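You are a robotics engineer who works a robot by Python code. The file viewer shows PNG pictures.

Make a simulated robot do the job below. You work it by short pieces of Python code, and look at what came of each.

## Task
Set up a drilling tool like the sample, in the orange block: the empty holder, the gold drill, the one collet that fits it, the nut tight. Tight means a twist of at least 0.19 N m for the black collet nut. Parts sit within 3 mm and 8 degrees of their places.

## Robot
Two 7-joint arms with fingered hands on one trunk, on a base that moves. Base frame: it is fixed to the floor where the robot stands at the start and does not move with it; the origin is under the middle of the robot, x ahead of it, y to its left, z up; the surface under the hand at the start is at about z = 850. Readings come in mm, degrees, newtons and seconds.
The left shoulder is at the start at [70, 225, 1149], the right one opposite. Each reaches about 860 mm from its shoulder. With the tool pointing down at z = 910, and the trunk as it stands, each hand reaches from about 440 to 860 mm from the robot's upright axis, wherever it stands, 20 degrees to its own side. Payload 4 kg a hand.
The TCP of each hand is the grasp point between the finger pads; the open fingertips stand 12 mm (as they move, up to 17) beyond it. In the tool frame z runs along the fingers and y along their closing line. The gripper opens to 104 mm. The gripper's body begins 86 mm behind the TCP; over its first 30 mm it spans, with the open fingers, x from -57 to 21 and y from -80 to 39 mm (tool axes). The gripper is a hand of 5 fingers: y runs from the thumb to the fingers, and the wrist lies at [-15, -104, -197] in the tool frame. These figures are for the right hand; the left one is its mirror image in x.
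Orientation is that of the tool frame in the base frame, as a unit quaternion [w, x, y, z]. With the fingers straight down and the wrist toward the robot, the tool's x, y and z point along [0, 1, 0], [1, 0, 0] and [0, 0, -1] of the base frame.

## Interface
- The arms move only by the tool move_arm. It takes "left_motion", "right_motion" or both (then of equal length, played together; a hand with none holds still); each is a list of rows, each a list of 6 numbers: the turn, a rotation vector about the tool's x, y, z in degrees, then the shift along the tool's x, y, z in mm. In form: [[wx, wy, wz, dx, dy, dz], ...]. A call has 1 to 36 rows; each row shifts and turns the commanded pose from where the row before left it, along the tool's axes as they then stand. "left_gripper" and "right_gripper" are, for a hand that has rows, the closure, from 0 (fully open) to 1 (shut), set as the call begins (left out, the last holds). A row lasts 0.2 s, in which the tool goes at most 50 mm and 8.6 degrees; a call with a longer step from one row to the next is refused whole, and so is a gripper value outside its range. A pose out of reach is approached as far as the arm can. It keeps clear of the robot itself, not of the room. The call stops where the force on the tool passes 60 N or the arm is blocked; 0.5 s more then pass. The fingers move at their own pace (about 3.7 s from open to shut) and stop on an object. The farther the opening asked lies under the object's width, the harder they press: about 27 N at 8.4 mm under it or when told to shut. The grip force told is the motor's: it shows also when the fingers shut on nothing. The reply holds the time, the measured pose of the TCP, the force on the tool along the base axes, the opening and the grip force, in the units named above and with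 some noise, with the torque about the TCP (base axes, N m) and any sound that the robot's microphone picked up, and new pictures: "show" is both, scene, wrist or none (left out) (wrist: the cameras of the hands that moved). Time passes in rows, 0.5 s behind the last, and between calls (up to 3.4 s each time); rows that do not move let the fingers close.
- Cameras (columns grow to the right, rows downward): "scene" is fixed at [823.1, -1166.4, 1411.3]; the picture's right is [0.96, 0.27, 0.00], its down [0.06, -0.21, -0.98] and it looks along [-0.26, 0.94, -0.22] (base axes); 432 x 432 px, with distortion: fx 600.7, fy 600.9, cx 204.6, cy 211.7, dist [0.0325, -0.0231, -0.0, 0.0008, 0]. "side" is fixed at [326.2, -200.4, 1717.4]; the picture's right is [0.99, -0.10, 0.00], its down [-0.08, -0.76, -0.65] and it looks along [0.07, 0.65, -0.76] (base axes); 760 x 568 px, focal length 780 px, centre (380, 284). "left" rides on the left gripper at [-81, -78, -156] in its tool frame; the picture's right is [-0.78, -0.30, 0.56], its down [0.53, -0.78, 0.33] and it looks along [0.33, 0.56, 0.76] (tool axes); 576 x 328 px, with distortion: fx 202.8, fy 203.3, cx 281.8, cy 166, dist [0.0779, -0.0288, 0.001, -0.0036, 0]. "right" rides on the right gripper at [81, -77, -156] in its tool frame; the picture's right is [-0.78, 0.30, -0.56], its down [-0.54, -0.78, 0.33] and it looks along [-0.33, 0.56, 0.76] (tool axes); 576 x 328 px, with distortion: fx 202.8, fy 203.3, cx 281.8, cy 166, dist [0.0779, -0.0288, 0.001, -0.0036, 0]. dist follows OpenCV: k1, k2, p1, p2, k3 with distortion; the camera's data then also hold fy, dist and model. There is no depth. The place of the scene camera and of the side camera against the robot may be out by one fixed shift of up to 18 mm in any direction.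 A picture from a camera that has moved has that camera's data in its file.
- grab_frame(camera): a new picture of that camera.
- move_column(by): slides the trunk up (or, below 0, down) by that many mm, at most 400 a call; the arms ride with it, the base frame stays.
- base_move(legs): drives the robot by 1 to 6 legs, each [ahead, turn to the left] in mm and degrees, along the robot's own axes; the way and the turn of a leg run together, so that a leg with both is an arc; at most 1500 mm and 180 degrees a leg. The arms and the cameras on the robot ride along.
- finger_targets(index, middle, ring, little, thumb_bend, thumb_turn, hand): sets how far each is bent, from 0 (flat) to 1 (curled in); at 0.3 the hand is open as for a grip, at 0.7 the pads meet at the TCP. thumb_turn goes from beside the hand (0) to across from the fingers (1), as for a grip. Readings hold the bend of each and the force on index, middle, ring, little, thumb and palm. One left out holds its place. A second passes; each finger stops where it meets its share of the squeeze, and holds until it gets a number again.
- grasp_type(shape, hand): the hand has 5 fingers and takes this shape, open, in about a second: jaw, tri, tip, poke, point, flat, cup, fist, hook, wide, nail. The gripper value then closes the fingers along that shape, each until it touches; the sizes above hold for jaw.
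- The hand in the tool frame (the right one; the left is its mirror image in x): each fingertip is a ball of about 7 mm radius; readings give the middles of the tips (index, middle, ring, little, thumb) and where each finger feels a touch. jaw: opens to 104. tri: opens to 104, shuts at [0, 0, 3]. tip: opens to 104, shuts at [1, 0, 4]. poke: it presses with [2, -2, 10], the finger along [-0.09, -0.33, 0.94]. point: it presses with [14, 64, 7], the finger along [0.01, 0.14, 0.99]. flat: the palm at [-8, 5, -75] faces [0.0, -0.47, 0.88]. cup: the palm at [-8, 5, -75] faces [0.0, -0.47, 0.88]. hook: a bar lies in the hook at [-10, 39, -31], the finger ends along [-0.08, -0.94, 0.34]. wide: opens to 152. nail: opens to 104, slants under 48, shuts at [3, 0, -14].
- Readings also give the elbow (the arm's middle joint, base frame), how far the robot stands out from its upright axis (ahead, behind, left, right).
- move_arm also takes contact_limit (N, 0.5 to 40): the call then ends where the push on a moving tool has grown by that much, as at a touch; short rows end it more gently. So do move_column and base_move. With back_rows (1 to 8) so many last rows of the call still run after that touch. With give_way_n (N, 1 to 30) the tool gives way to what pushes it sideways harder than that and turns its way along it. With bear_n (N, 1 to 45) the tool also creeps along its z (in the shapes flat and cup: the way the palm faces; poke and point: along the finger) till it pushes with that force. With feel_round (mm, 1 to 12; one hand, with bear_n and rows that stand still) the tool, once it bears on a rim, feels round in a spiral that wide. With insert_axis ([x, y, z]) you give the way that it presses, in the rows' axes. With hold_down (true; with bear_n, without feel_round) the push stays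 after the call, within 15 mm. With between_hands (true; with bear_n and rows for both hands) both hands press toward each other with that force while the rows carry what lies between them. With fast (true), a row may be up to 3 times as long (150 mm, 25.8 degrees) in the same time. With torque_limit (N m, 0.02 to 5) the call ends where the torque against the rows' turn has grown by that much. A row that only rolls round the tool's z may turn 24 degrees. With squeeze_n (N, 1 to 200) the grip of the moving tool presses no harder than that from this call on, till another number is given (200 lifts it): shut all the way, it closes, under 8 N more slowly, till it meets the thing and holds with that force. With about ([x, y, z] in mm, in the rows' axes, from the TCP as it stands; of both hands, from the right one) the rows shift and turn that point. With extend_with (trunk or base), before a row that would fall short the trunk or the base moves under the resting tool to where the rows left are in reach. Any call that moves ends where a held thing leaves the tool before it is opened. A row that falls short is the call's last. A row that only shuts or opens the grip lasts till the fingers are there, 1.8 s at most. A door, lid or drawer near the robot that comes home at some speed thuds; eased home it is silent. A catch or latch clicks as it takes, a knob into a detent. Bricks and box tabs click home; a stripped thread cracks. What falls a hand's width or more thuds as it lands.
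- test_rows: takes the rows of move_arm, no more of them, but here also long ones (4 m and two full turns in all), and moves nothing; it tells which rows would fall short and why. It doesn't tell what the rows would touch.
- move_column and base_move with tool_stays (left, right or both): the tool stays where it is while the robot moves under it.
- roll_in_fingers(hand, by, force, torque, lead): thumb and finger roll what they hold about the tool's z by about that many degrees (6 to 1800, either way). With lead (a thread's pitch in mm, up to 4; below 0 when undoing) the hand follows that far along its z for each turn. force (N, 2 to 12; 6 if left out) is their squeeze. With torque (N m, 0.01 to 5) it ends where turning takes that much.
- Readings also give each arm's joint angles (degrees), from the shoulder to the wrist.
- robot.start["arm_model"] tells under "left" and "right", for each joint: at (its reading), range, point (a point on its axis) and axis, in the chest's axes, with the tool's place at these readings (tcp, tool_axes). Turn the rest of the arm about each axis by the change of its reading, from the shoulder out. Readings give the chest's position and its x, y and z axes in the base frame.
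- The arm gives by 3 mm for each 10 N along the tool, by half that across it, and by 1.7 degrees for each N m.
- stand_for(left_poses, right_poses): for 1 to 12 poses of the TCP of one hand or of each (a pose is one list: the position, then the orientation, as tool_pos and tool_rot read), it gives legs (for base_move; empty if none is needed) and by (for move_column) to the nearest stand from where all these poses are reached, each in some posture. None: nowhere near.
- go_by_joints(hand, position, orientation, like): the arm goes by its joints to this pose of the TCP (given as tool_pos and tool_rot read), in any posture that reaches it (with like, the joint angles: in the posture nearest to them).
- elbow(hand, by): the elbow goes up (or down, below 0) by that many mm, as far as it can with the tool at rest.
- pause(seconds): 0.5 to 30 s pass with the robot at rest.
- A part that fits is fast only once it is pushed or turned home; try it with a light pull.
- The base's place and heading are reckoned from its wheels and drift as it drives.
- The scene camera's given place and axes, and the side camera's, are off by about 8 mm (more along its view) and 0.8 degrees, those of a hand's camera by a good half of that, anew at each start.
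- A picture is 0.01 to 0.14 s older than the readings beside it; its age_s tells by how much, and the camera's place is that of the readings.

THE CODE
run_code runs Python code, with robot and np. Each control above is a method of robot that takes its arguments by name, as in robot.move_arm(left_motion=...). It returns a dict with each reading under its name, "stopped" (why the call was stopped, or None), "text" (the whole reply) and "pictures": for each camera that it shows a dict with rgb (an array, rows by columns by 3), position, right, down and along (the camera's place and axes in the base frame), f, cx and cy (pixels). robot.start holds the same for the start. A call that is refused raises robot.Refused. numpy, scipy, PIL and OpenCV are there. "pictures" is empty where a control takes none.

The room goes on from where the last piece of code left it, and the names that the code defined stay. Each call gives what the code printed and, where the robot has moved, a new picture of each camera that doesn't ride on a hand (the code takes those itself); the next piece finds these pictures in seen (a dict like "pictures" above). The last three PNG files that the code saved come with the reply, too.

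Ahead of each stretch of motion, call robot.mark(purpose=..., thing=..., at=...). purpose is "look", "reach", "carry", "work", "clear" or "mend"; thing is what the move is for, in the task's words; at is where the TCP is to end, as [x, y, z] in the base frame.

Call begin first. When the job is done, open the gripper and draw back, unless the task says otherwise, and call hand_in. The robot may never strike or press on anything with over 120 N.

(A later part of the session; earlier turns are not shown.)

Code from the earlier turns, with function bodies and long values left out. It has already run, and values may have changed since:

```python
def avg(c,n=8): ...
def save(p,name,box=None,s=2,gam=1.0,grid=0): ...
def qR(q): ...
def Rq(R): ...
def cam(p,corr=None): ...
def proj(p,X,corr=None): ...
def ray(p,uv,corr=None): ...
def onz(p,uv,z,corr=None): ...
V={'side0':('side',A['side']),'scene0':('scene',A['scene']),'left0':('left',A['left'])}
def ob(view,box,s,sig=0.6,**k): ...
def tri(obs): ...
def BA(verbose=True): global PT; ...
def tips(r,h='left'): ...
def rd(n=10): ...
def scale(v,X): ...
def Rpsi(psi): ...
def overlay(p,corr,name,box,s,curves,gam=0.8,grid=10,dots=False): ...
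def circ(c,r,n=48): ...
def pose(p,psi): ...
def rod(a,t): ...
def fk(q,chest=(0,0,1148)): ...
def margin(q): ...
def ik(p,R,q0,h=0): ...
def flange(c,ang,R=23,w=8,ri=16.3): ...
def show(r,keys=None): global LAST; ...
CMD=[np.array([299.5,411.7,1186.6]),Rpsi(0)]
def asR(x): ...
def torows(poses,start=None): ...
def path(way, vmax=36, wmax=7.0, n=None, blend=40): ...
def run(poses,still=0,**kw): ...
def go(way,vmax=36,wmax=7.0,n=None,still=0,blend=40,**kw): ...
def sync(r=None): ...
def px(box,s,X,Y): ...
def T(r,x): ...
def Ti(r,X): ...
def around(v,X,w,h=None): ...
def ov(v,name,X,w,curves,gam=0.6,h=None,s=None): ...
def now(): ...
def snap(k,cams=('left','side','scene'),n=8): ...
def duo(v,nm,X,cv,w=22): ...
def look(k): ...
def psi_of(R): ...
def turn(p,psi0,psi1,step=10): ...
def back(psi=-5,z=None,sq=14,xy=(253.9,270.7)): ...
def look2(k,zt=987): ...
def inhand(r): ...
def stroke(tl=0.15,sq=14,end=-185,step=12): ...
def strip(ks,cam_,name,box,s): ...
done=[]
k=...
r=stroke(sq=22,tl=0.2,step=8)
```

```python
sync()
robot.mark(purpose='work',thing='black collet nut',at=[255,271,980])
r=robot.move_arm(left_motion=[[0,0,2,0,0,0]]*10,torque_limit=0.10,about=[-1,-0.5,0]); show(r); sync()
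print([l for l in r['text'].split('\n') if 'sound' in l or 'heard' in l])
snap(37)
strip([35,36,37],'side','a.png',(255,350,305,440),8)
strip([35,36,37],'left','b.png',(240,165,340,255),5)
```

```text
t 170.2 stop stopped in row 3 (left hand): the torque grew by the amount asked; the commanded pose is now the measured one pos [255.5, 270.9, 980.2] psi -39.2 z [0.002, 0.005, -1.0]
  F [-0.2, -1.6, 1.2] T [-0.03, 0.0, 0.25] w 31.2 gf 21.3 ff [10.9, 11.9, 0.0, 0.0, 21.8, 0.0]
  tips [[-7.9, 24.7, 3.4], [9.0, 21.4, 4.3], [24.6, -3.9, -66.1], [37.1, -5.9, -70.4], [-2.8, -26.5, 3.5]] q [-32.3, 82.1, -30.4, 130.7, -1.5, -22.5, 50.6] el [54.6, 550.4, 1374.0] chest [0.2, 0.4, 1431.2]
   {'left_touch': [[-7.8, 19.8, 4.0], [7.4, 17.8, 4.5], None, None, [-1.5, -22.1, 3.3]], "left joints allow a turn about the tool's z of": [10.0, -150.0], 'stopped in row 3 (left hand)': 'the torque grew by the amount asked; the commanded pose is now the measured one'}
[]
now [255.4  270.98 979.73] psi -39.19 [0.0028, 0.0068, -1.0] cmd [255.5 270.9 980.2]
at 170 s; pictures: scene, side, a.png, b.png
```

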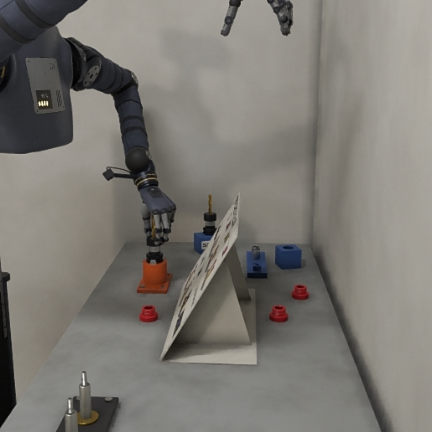

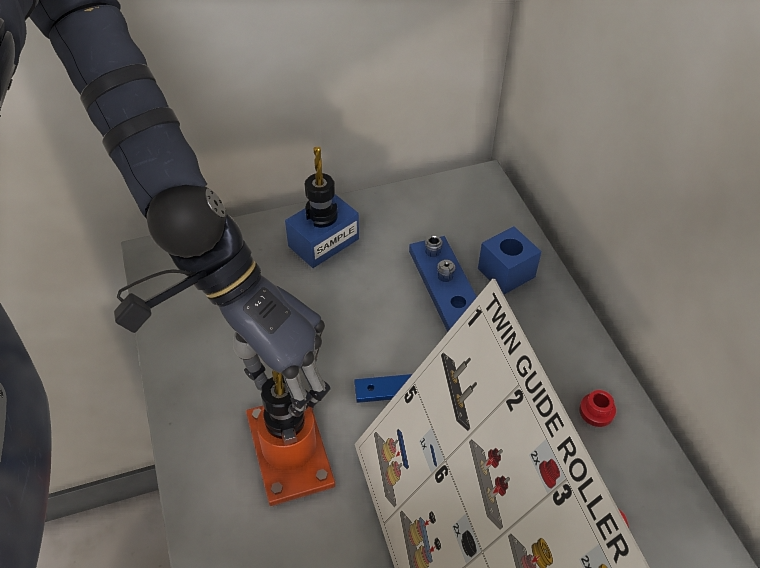

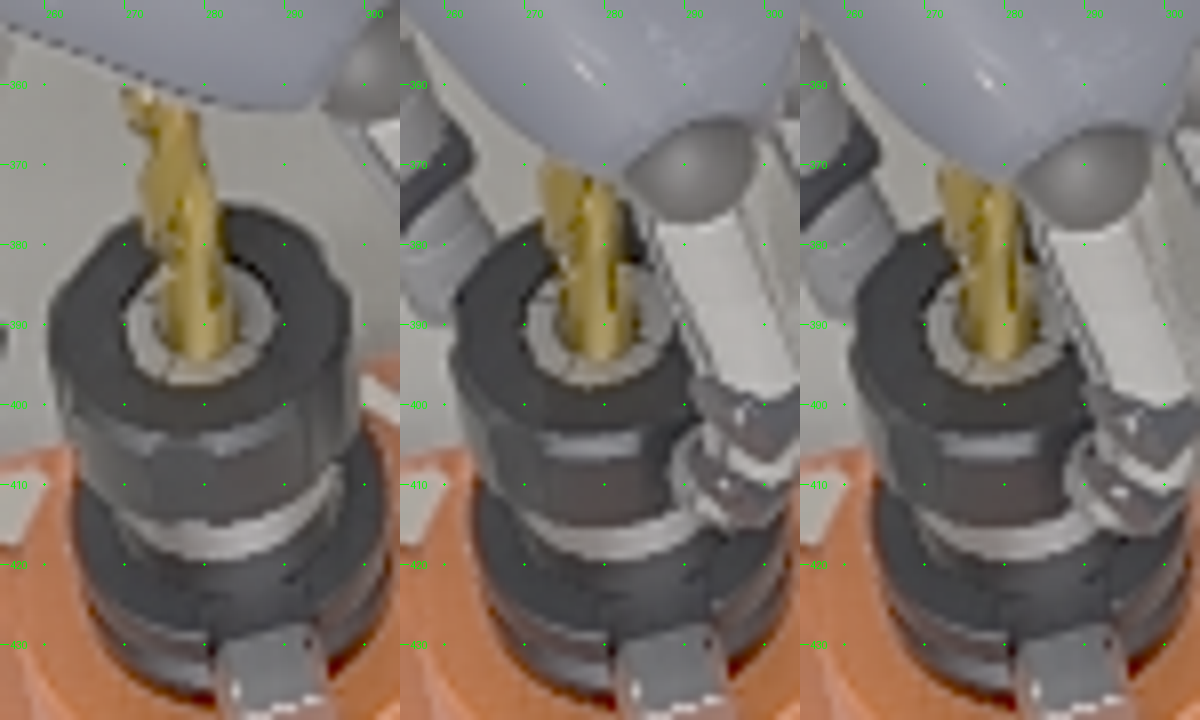

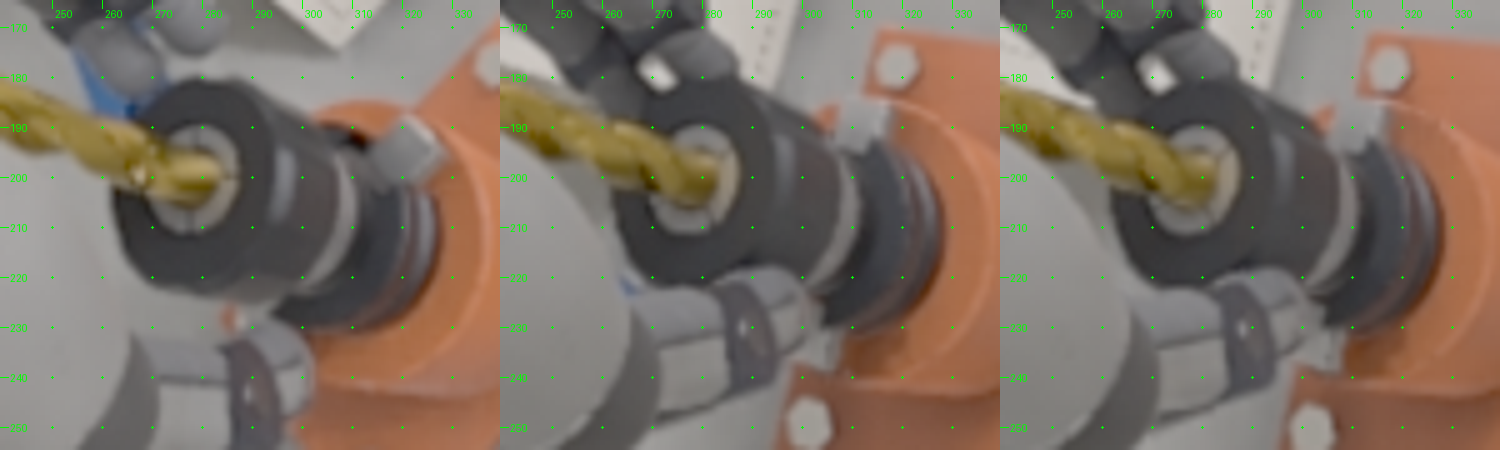

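```python
r=robot.move_arm(left_motion=[[0,0,1.5,0,0,0]]*4+[[0.]*6]*2,torque_limit=0.14,about=[-1,-0.5,0]); show(r); sync()
snap(38)
strip([36,37,38],'side','a.png',(255,350,305,440),8)
```

```text
t 172.4 stop None pos [254.4, 271.1, 980.7] psi -44.6 z [0.002, 0.005, -1.0]
  F [-1.4, -1.6, 0.5] T [-0.05, -0.04, 0.36] w 31.0 gf 21.9 ff [10.5, 12.9, 0.0, 0.0, 22.5, 0.1]
  tips [[-10.1, 22.8, 3.7], [8.7, 21.8, 3.8], [24.6, -3.9, -66.1], [37.1, -5.9, -70.4], [-0.8, -25.8, 2.4]] q [-27.0, 83.4, -34.9, 129.6, 5.9, -18.9, 40.9] el [59.5, 549.8, 1377.4] chest [-0.0, -0.3, 1431.1]
   {'left_mean force': [-1.73, -1.15, 0.61], 'left_touch': [[-8.5, 18.8, 4.5], [6.9, 17.6, 4.0], None, None, [-1.7, -21.3, 3.5]], 'right_mean force': [-0.02, 0.09, -0.02], "left joints allow a turn about the tool's z of": [0.0, -150.0]}
now [256.67 269.89 980.17] psi -44.68 [0.0028, 0.0091, -1.0] cmd [254.4 271.1 980.7]
at 172 s; pictures: scene, side, a.png
```

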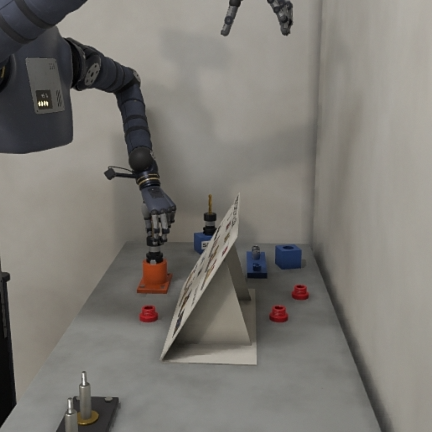

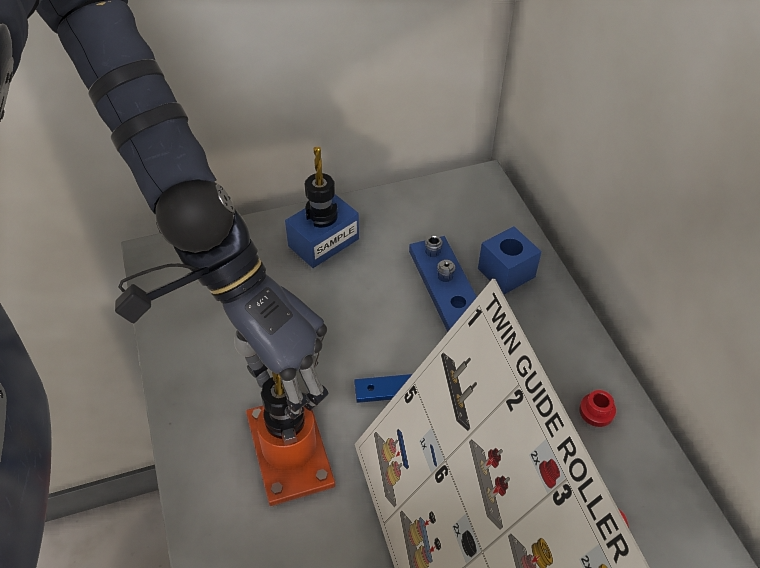

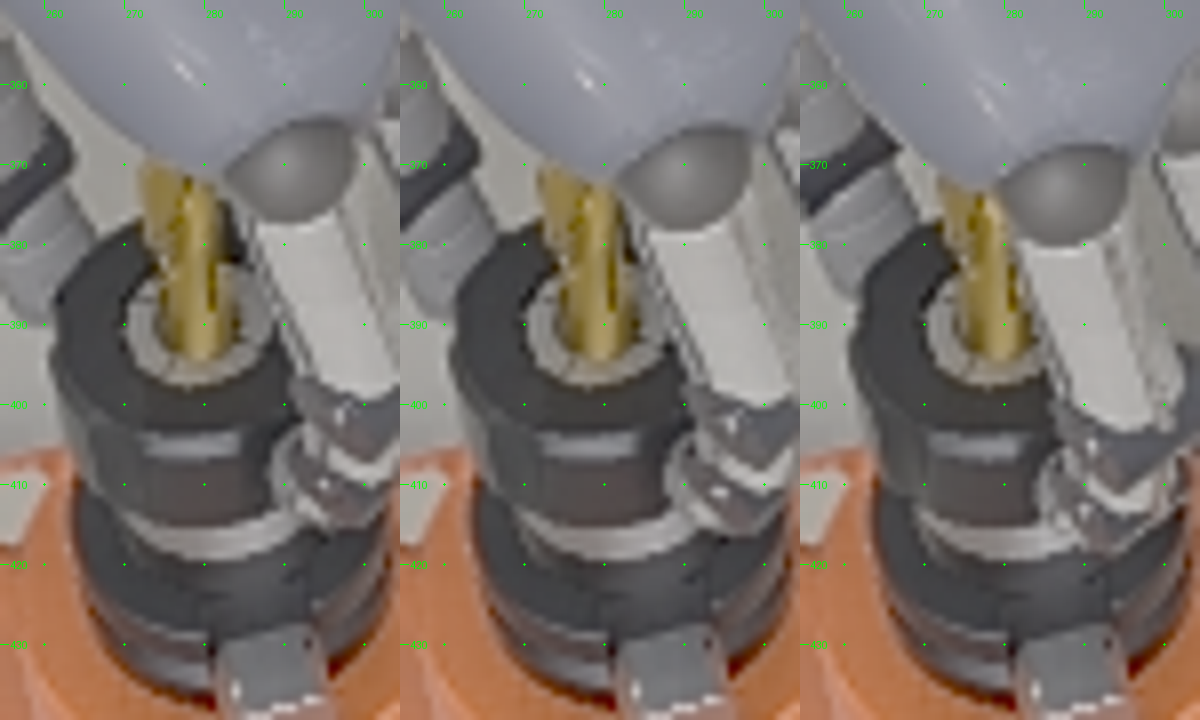

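```python
robot.mark(purpose='clear',thing='black collet nut',at=[310,420,1120])
r=run([],still=1,left_gripper=0.45)
assert r['left_grip_width']>48
Pp=path([((256,273,1072),-55,15),((310,420,1120),-45)],30,6)
o=robot.test_rows(left_motion=torows(Pp)); print(o['text'])
if o['text'].startswith('every row'):
    r=run(Pp,left_gripper=0.0)
    snap(39,n=12)
    c=np.array([254,270.6,984.]); cv=[circ(c,19.5),circ(c-[0,0,20],19.5),circ(c+[0,0,59.5],5),flange(c-[0,0,48],102.6,22,7.5)]
    ov('side39','a.png',c-[0,0,10],55,cv,0.55); ov('scene39','b.png',c,36,cv,0.55)
    d=np.abs(V['side39'][1]['rgb']/V['side39'][1]['rgb'][330:380,200:240].mean()-V['side1'][1]['rgb']/V['side1'][1]['rgb'][330:380,200:240].mean())*300
    save({'rgb':d},'c.png',None,1.5)
```

```text
rows 1 cmd [254.4 271.1 980.7]
t 173.9 stop None pos [254.6, 271.7, 978.1] psi -45.4 z [0.004, 0.006, -1.0]
  F [1.1, -0.4, 0.4] T [-0.01, 0.03, -0.03] w 56.7 gf 0.1 ff [0.1, 0.0, 0.1, 0.1, 0.0, 0.1]
  tips [[-9.3, 35.3, 4.2], [8.1, 36.3, 4.6], [24.8, -7.1, -56.4], [36.9, -8.2, -63.4], [-0.2, -37.2, 2.9]] q [-26.1, 83.7, -35.6, 129.4, 7.2, -18.3, 39.3] el [61.8, 551.3, 1379.4] chest [0.5, 0.2, 1431.1]
   {'left_mean force': [-0.64, -0.54, 0.06], 'right_mean force': [0.06, -0.17, 0.06], "left joints allow a turn about the tool's z of": [0.0, -150.0]}
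every row is in reach
left fingertips at the last pose, as now bent (base frame): [[331.0, 388.0, 1115.0], [344.0, 399.0, 1115.0], [326.0, 441.0, 1176.0], [334.0, 450.0, 1183.0], [287.0, 446.0, 1116.0]]
rows 11 cmd [ 310.  420. 1120.]
t 176.6 stop None pos [311.7, 417.8, 1118.7] psi -46.1 z [0.001, 0.003, -1.0]
  F [-0.6, 0.1, -0.1] T [0.04, 0.0, 0.01] w 96.8 gf 0.0 ff [0.0, 0.1, 0.0, 0.0, 0.1, 0.0]
  tips [[-9.5, 59.0, 3.4], [7.6, 58.1, 3.7], [24.6, -6.9, -55.4], [36.2, -7.7, -61.9], [0.1, -59.2, 1.0]] q [-3.2, 120.4, -51.2, 120.9, 14.0, 19.8, 55.4] el [91.2, 515.4, 1583.3] chest [-0.8, -0.6, 1429.7]
   {"left joints allow a turn about the tool's z of": [250.0, -80.0]}
now [ 313.2   417.58 1118.94] psi -46.08 [0.002, 0.0004, -1.0] cmd [ 310.  420. 1120.]
a.png side39 (225, 339, 335, 449) 10
b.png scene39 (117, 200, 189, 272) 15
at 183 s; pictures: scene, side, a.png, b.png, c.png
```

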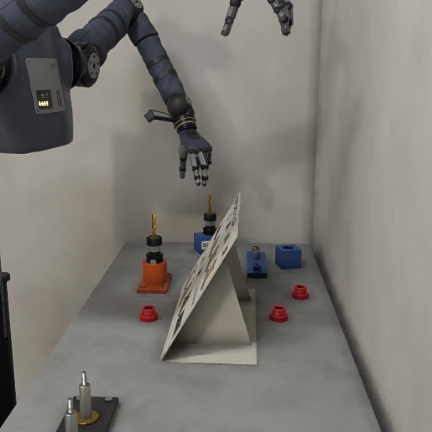

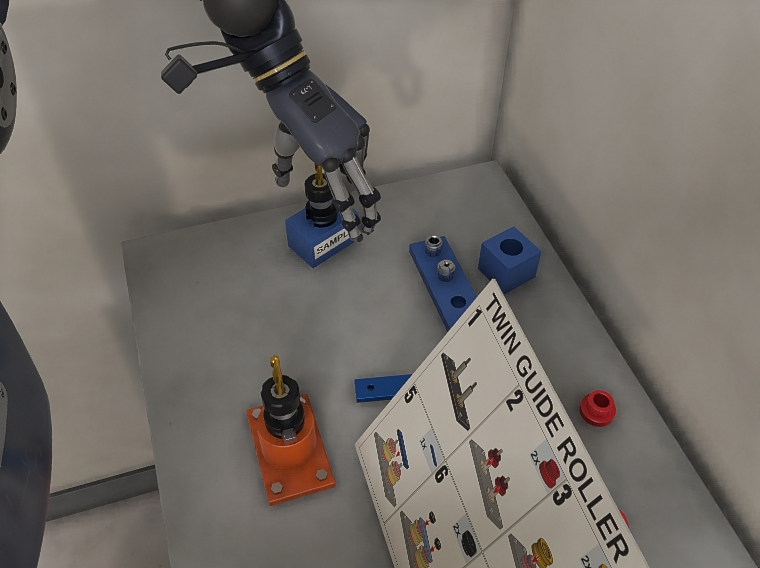

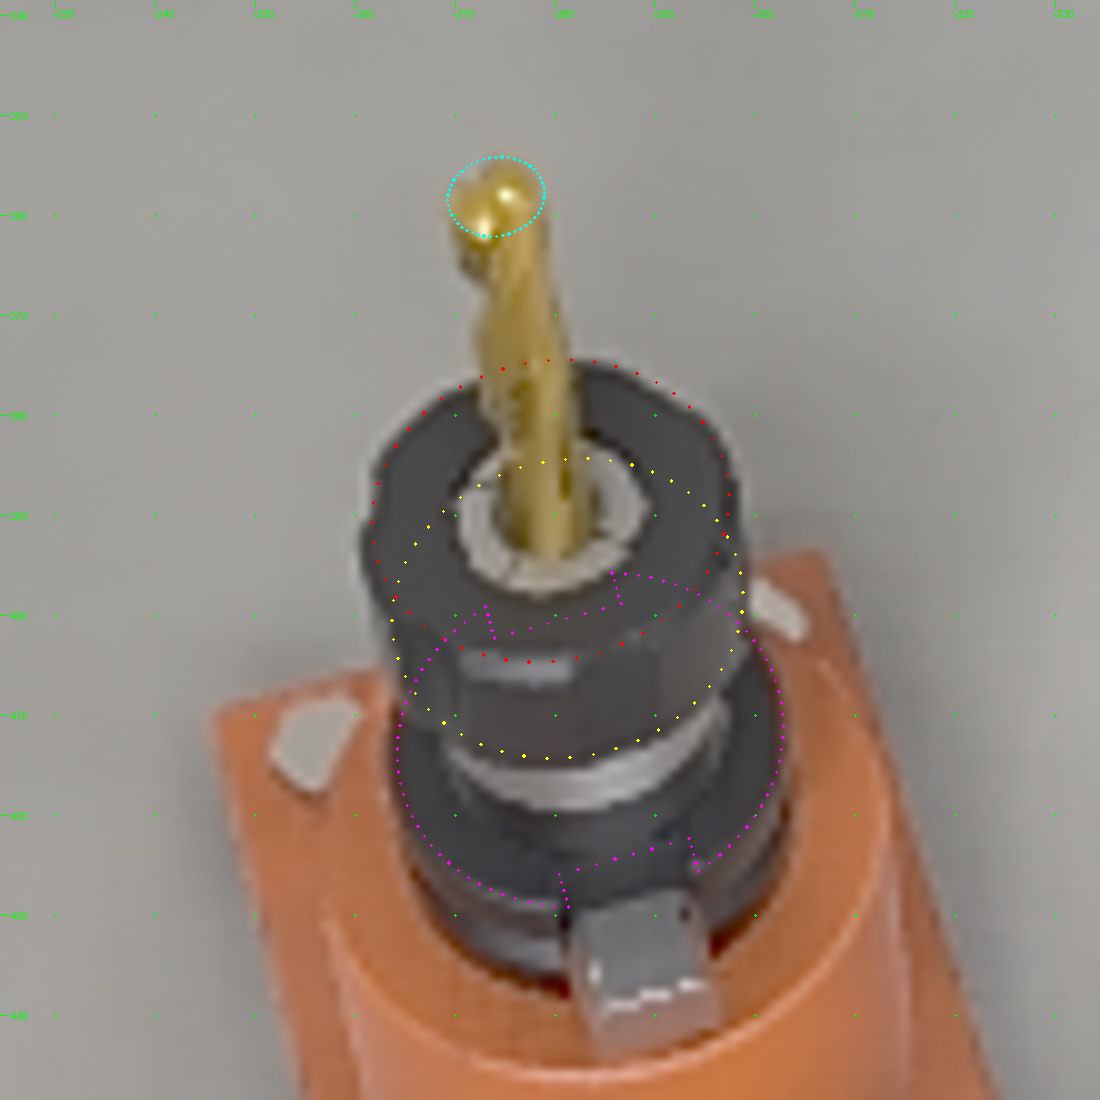

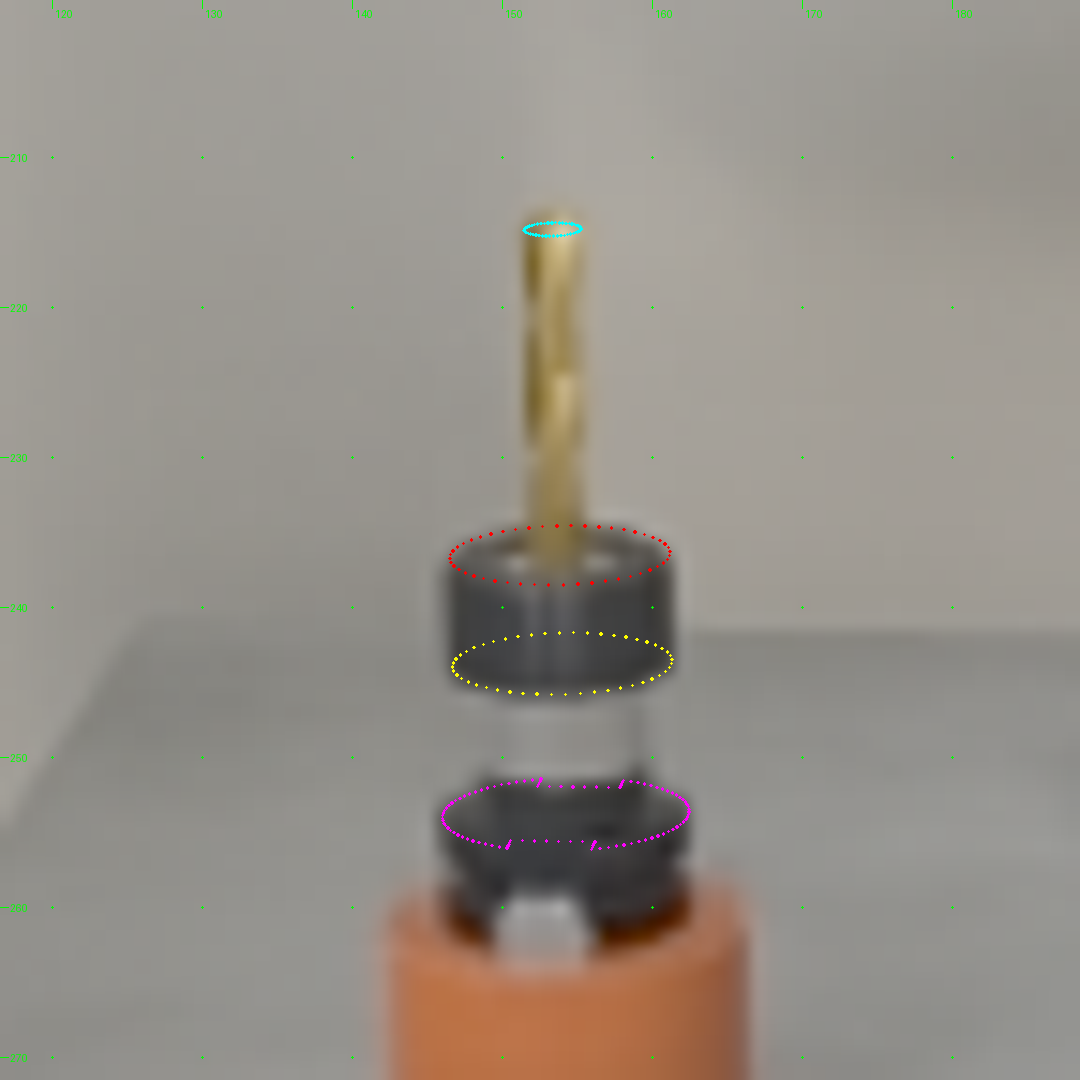

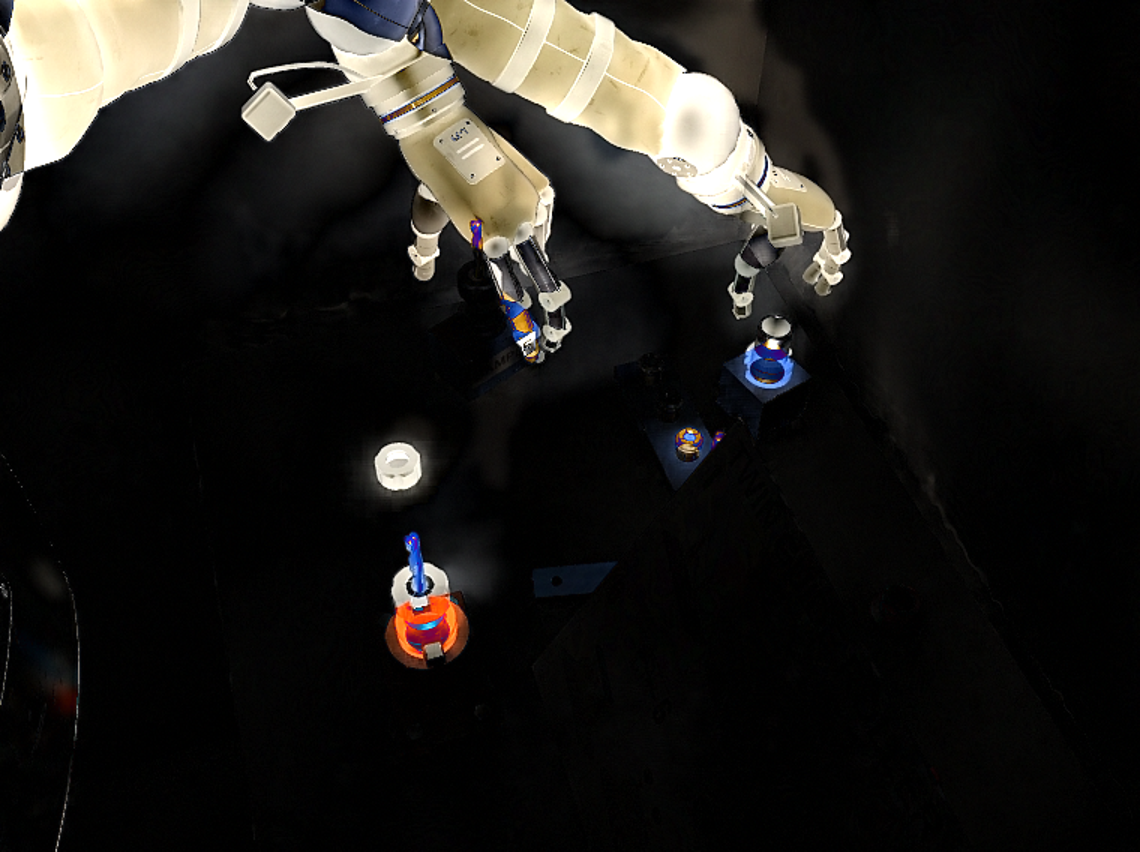

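Request:
hand_in()

```text
Handed in.
```

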